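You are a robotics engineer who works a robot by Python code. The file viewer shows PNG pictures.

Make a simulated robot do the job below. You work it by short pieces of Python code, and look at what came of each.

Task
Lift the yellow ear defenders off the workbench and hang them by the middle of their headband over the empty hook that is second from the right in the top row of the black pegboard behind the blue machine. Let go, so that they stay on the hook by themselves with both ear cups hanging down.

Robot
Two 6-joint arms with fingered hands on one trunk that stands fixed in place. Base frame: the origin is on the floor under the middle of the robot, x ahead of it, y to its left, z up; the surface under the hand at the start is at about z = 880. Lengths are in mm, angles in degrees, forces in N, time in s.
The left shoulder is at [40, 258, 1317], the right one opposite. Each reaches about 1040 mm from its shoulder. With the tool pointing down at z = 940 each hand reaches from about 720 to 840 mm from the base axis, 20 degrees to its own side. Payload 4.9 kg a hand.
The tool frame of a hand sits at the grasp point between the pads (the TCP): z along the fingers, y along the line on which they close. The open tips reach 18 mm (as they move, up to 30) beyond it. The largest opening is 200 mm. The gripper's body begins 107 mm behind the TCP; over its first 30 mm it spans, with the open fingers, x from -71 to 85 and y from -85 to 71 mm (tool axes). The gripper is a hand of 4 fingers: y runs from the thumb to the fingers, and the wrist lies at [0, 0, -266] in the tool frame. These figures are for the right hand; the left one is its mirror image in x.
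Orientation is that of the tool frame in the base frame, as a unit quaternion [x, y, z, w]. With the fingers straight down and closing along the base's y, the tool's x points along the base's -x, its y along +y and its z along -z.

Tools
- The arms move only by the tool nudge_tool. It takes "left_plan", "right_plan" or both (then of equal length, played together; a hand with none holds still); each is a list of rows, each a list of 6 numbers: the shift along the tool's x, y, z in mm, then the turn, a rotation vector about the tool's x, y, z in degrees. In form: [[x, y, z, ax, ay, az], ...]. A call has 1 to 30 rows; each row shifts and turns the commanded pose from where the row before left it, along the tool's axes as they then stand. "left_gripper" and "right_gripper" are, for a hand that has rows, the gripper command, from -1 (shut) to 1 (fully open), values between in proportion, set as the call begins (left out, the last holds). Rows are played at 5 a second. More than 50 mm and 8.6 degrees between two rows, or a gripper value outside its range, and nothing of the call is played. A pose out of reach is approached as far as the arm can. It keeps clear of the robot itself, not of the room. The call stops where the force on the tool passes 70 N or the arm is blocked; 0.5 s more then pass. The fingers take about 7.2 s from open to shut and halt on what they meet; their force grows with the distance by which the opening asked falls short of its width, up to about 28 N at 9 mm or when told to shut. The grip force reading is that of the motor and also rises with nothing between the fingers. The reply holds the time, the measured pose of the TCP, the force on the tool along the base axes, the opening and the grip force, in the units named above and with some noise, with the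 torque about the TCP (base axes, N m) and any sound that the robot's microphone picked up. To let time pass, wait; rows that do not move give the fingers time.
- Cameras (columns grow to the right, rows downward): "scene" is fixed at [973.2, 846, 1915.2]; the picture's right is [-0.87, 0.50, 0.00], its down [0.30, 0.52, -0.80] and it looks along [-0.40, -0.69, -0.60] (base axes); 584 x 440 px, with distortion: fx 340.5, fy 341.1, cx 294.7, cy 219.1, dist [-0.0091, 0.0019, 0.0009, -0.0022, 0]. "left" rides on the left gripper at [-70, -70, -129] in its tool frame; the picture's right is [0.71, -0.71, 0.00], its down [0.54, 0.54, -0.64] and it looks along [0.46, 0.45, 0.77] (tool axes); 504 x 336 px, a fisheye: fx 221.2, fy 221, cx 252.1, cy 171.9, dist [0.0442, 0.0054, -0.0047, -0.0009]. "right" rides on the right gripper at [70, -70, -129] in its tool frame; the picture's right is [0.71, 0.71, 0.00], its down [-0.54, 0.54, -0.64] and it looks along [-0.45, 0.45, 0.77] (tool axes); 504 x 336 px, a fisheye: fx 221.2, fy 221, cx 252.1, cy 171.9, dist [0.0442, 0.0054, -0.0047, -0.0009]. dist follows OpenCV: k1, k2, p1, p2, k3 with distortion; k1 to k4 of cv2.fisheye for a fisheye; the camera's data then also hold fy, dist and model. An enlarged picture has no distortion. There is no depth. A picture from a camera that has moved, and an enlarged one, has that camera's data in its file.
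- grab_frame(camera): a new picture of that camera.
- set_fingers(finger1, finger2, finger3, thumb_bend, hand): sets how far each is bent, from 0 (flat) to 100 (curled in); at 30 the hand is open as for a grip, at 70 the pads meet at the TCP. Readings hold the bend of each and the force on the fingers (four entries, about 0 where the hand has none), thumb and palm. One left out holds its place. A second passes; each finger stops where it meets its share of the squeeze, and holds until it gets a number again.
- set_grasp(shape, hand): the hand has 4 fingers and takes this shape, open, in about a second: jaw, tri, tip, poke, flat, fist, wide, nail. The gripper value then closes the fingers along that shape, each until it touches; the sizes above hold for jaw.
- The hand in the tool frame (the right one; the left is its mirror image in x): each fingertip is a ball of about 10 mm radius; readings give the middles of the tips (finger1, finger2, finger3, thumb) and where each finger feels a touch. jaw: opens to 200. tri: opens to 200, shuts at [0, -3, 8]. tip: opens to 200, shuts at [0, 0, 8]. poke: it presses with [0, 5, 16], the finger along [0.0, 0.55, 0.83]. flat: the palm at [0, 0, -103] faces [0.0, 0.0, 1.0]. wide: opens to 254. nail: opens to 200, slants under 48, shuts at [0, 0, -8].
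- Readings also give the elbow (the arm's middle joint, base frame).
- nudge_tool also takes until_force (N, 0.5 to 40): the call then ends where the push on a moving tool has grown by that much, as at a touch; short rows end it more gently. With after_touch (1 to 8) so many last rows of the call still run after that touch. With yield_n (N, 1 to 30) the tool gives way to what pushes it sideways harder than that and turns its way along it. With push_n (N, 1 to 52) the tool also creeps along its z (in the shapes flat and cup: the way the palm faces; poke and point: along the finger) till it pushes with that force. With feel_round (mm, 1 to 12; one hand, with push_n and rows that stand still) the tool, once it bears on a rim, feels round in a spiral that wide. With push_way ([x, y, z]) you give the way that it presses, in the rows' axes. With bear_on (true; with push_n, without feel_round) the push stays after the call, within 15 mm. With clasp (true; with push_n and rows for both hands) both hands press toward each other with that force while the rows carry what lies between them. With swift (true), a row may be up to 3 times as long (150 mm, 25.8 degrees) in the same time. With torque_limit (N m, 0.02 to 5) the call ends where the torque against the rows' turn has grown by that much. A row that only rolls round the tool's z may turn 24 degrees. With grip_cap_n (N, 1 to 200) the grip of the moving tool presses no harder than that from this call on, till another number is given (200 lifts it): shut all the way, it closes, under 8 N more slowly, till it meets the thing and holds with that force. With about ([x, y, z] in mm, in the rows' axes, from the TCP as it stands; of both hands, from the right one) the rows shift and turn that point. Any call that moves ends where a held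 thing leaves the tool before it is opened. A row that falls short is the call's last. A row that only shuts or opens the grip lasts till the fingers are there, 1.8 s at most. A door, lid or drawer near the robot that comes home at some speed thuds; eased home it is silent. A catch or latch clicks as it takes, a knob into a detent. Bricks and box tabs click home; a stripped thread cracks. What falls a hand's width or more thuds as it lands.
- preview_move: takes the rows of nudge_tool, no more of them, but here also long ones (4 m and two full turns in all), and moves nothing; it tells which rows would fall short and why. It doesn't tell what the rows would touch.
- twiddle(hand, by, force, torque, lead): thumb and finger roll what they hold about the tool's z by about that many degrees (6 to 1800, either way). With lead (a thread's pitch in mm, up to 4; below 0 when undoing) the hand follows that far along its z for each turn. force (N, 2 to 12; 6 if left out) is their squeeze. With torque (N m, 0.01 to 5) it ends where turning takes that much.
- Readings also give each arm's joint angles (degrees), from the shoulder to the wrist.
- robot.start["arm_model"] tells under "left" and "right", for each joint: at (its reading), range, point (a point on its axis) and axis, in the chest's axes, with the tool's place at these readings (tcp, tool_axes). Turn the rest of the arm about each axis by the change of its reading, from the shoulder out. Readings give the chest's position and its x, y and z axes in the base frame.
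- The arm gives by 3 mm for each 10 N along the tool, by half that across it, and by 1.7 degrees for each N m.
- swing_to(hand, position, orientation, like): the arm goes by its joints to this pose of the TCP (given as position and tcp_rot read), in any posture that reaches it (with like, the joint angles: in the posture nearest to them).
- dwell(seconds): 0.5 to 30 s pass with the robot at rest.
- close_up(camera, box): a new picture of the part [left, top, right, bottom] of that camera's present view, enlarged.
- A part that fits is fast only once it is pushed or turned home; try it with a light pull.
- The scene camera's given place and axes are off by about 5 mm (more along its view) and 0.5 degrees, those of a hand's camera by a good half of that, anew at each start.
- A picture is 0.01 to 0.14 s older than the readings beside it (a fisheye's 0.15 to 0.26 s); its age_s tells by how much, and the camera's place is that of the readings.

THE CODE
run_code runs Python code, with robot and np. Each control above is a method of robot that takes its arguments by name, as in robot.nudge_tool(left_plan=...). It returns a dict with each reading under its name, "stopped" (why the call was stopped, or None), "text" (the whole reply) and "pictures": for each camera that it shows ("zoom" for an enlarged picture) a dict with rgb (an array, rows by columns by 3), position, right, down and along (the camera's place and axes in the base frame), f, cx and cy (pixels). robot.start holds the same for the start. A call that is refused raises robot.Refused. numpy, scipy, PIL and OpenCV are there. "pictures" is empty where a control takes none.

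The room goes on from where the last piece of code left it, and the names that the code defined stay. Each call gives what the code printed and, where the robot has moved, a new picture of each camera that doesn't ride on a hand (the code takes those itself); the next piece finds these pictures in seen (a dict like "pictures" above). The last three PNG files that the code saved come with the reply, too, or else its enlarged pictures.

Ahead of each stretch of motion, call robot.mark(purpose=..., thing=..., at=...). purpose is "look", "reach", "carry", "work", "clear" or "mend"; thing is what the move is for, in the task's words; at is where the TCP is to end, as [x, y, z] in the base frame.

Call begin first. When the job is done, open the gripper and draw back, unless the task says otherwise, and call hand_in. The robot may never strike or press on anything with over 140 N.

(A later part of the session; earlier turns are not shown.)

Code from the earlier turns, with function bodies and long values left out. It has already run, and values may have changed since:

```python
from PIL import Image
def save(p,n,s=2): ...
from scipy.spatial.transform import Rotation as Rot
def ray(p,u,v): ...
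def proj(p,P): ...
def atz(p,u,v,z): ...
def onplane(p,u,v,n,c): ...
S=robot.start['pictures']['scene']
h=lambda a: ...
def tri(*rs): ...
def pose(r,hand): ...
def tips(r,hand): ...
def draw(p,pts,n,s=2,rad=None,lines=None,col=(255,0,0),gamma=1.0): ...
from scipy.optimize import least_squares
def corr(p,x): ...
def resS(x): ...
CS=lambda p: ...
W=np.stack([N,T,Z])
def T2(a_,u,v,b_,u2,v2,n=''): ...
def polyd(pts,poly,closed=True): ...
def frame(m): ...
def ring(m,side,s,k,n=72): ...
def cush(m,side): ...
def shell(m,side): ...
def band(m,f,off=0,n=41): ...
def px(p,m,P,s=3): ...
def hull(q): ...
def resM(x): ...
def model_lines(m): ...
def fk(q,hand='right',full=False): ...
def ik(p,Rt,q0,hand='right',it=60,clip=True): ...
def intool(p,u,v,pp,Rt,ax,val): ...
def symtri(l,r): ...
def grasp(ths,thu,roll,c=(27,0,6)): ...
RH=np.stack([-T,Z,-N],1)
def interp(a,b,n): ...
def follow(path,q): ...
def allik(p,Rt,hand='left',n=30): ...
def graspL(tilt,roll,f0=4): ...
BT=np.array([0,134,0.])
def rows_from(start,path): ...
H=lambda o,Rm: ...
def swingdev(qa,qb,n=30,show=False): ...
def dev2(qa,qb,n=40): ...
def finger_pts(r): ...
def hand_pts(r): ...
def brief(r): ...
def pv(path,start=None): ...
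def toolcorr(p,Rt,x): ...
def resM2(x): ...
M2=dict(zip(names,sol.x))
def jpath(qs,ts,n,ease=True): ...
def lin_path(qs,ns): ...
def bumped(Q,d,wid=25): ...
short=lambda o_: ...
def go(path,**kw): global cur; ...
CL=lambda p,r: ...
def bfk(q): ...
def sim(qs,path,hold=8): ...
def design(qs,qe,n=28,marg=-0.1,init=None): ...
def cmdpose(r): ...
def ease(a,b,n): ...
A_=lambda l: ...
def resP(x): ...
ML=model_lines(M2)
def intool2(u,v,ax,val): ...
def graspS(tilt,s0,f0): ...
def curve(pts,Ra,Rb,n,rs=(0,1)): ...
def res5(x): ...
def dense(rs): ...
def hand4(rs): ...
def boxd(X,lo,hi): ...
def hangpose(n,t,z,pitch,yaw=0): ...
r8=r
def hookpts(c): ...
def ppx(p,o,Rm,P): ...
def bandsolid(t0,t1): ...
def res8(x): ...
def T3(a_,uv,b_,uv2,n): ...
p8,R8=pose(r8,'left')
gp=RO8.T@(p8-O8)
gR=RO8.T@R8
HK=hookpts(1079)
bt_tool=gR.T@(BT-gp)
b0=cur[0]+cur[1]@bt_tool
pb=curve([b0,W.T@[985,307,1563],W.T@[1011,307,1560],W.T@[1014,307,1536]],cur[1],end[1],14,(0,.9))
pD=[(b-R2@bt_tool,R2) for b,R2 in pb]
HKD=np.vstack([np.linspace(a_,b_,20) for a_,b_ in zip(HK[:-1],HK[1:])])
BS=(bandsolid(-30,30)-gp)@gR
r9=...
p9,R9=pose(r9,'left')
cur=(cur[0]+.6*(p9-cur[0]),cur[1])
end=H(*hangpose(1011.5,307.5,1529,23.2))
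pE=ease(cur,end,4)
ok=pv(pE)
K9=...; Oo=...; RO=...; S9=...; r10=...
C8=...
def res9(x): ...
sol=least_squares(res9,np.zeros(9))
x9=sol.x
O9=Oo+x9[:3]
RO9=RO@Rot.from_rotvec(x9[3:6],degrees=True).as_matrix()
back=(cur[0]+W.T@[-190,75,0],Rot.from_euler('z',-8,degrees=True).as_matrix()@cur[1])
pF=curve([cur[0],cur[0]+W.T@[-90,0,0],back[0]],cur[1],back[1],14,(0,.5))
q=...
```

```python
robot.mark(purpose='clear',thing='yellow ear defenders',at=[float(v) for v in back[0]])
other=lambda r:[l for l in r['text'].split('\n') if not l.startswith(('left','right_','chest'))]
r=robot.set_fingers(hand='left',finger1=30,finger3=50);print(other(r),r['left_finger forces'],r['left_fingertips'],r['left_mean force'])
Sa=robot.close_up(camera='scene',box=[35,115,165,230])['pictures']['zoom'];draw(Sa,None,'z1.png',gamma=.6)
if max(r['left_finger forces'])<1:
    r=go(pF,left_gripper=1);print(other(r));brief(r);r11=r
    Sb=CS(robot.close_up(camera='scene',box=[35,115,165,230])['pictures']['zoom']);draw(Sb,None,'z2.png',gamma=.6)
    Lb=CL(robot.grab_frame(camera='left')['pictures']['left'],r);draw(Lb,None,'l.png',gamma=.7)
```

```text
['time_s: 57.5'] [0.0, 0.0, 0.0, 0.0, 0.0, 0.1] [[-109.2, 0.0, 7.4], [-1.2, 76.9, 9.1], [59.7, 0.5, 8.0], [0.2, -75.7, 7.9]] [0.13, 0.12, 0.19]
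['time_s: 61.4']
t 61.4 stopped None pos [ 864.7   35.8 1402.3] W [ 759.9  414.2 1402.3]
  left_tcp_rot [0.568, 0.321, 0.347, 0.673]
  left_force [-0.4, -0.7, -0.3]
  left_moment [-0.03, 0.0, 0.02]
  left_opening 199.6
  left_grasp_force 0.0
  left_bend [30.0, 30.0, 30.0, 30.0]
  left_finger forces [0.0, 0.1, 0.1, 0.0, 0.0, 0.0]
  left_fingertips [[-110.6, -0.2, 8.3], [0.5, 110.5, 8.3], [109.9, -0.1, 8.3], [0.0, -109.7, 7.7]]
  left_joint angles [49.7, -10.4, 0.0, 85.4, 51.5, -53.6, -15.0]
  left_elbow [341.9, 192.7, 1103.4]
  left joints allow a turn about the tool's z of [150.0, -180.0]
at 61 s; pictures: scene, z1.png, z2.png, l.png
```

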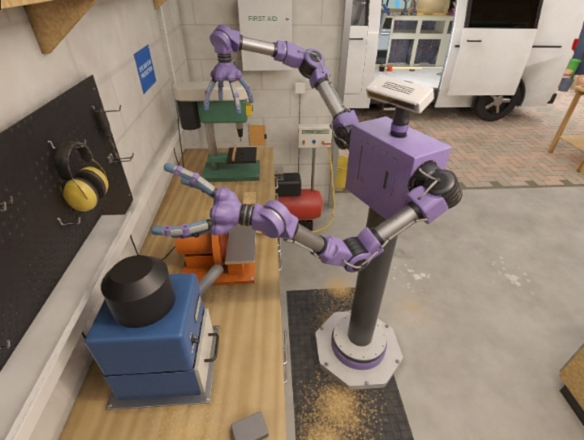

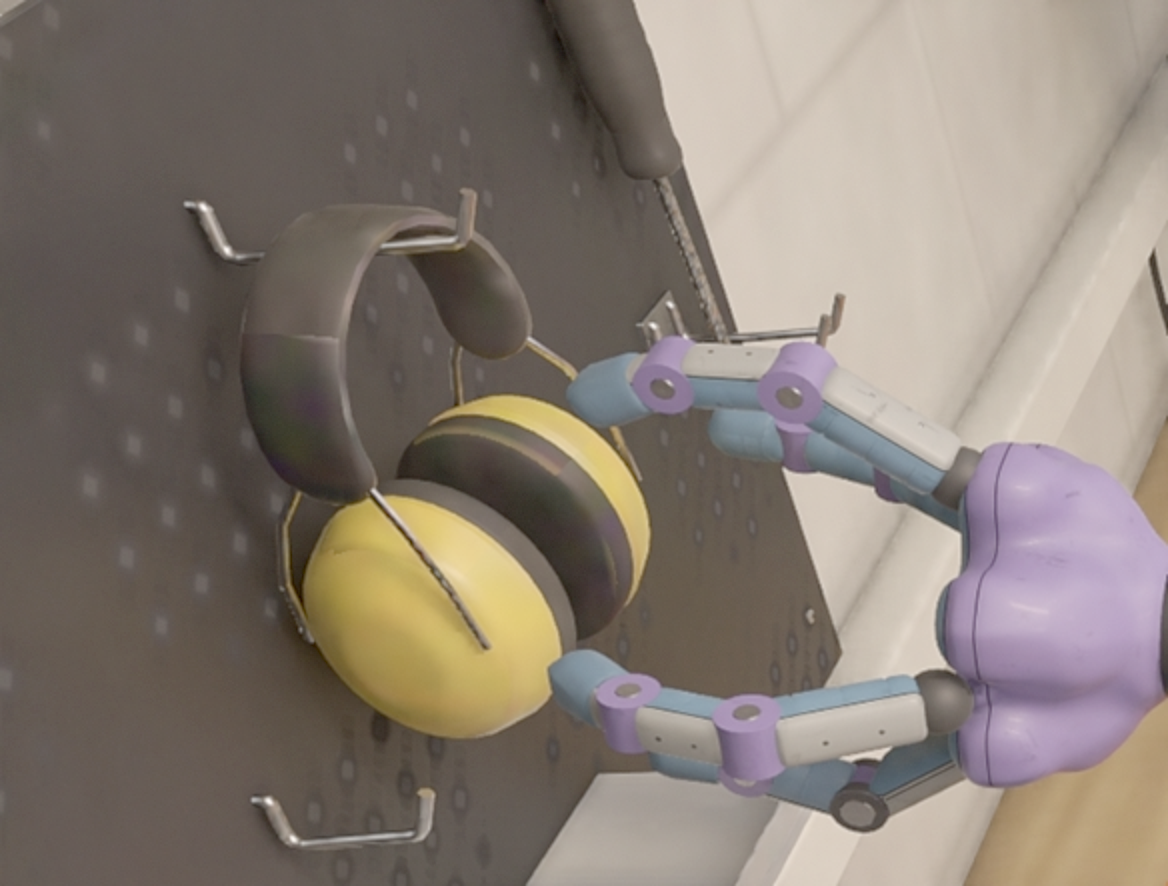

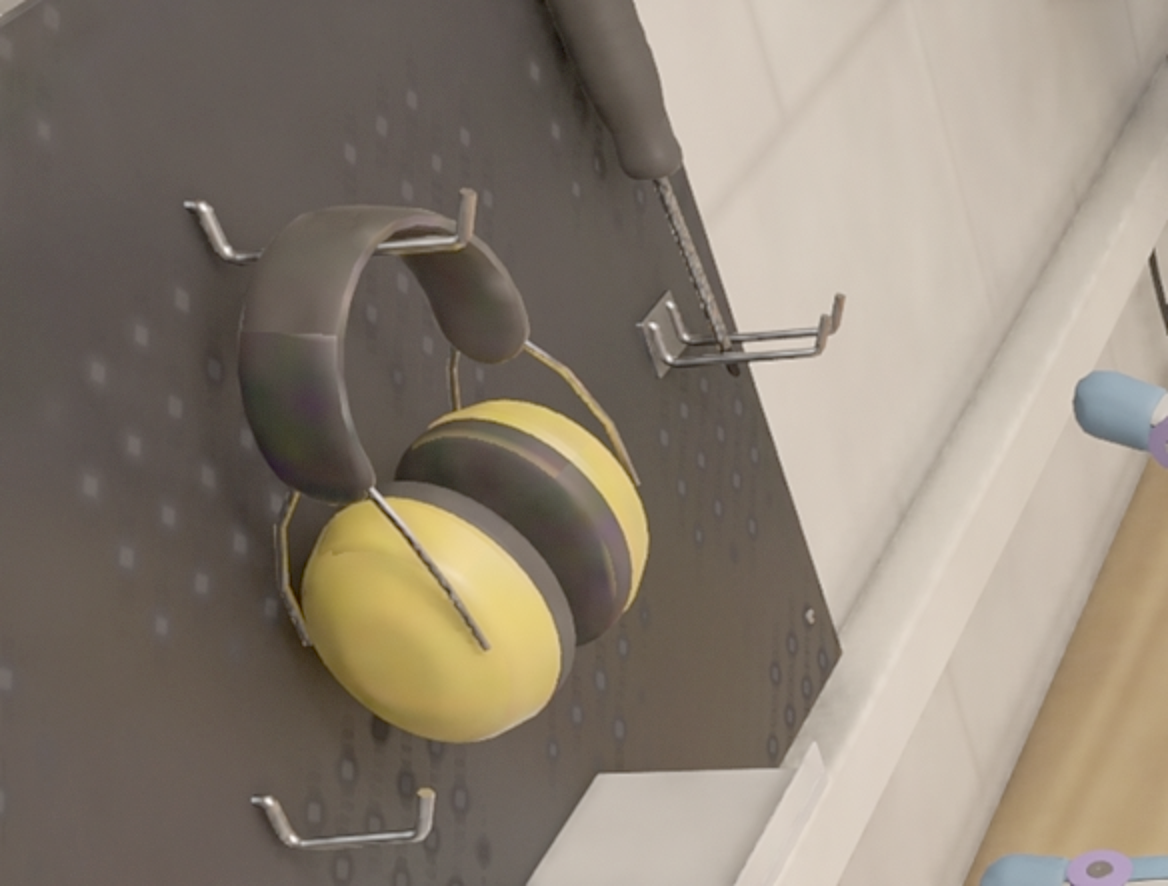

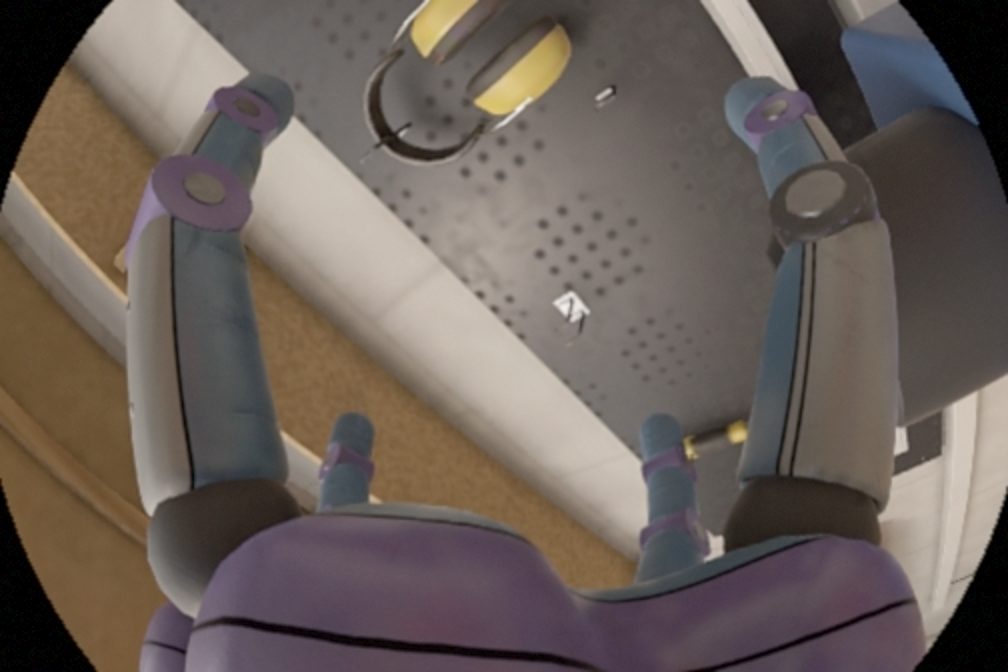

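```python
def yc(p):
    im=p['rgb'].astype(float);m=(im[...,0]>70)&(im[...,2]<.45*im[...,0])&(im[...,1]>.65*im[...,0]);return np.argwhere(m).mean(0).round(2).tolist()
for s in (4,0.6,0.8,1.1):
    r=robot.dwell(seconds=s);Kc=CL(robot.close_up(camera='left',box=[165,0,300,100])['pictures']['zoom'],r);print(r['time_s'],yc(Kc),other(r))
Sc=CS(robot.close_up(camera='scene',box=[35,115,165,230])['pictures']['zoom'])
def resF(x):
    o=W.T@x[:3];Rm=RH@Rot.from_rotvec(x[3:6],degrees=True).as_matrix()
    return np.r_[(ppx(Sb,o,Rm,[(-56.3,3.2,34.3),(-56.3,3.2,-34.3),(-52.3,65.8,14.9),(52.3,65.8,14.9),(56.3,3.2,34.3)])-A_([(487,648),(307,644),(372,489),(527,343),(638,483)])).ravel()/2,
        polyd(A_([(367,88),(368,125),(390,153),(425,164),(462,152)]),ppx(Lb,o,Rm,band(M2,16)),False)]
sol=least_squares(resF,[1030,308,1390,0,0,0]);OF=W.T@sol.x[:3];RF=RH@Rot.from_rotvec(sol.x[3:6],degrees=True).as_matrix();print(sol.x,sol.fun.std(),'hook in object frame',(HK[2:4]-OF)@RF)
draw(Kc,np.array([OF+RF@[0,137.5,16]]),'z1.png',rad=2,gamma=.7)
now=robot.grab_frame(camera='scene')['pictures']['scene']
Image.fromarray(np.hstack([S['rgb'][:,:340],now['rgb'][:,:340]])).resize((1360,880),Image.BICUBIC).save('cmp.png')
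```

```text
65.4 [139.61, 304.98] ['time_s: 65.4']
66.0 [139.93, 304.55] ['time_s: 66.0']
66.8 [139.95, 304.35] ['time_s: 66.8']
67.9 [139.77, 304.39] ['time_s: 67.9']
[1030.6  308.1 1392.5   -0.8   -6.6    1.4] 0.8293777354058391 hook in object frame [[ -0.4 126.1 -40.2]
 [  8.9 129.5  39.1]]
at 68 s; pictures: scene, z1.png, cmp.png
```

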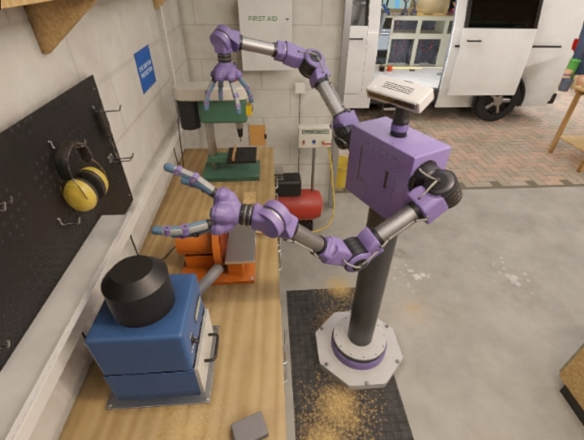

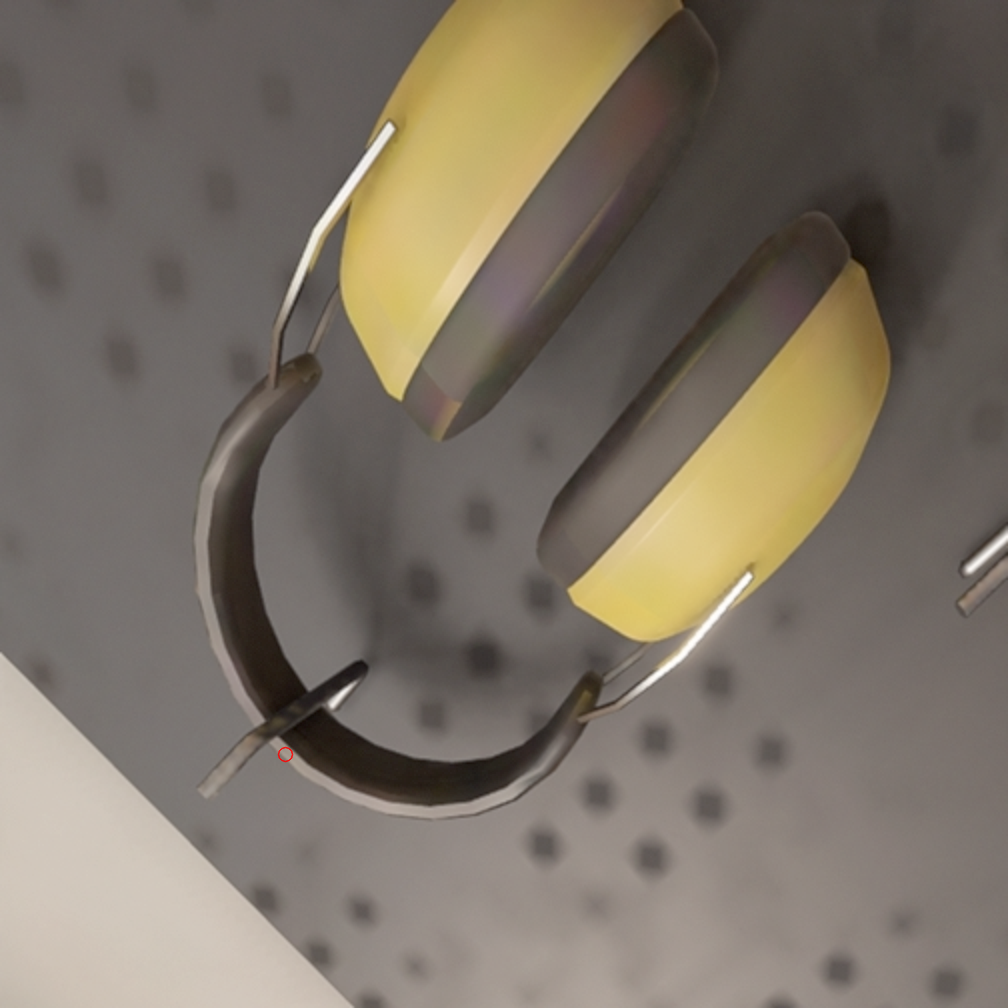

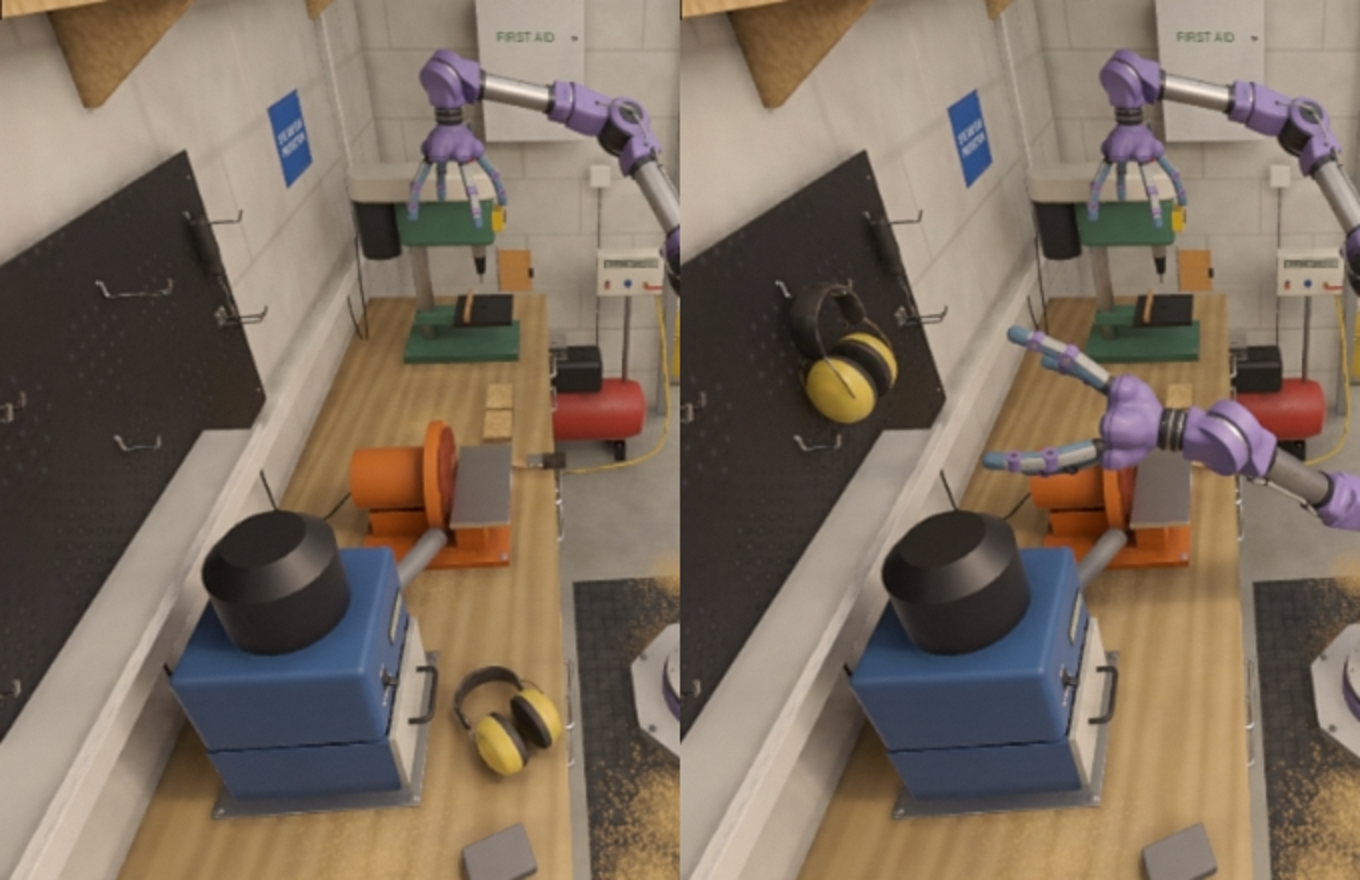

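Request:
hand_in()

```text
Handed in.
```

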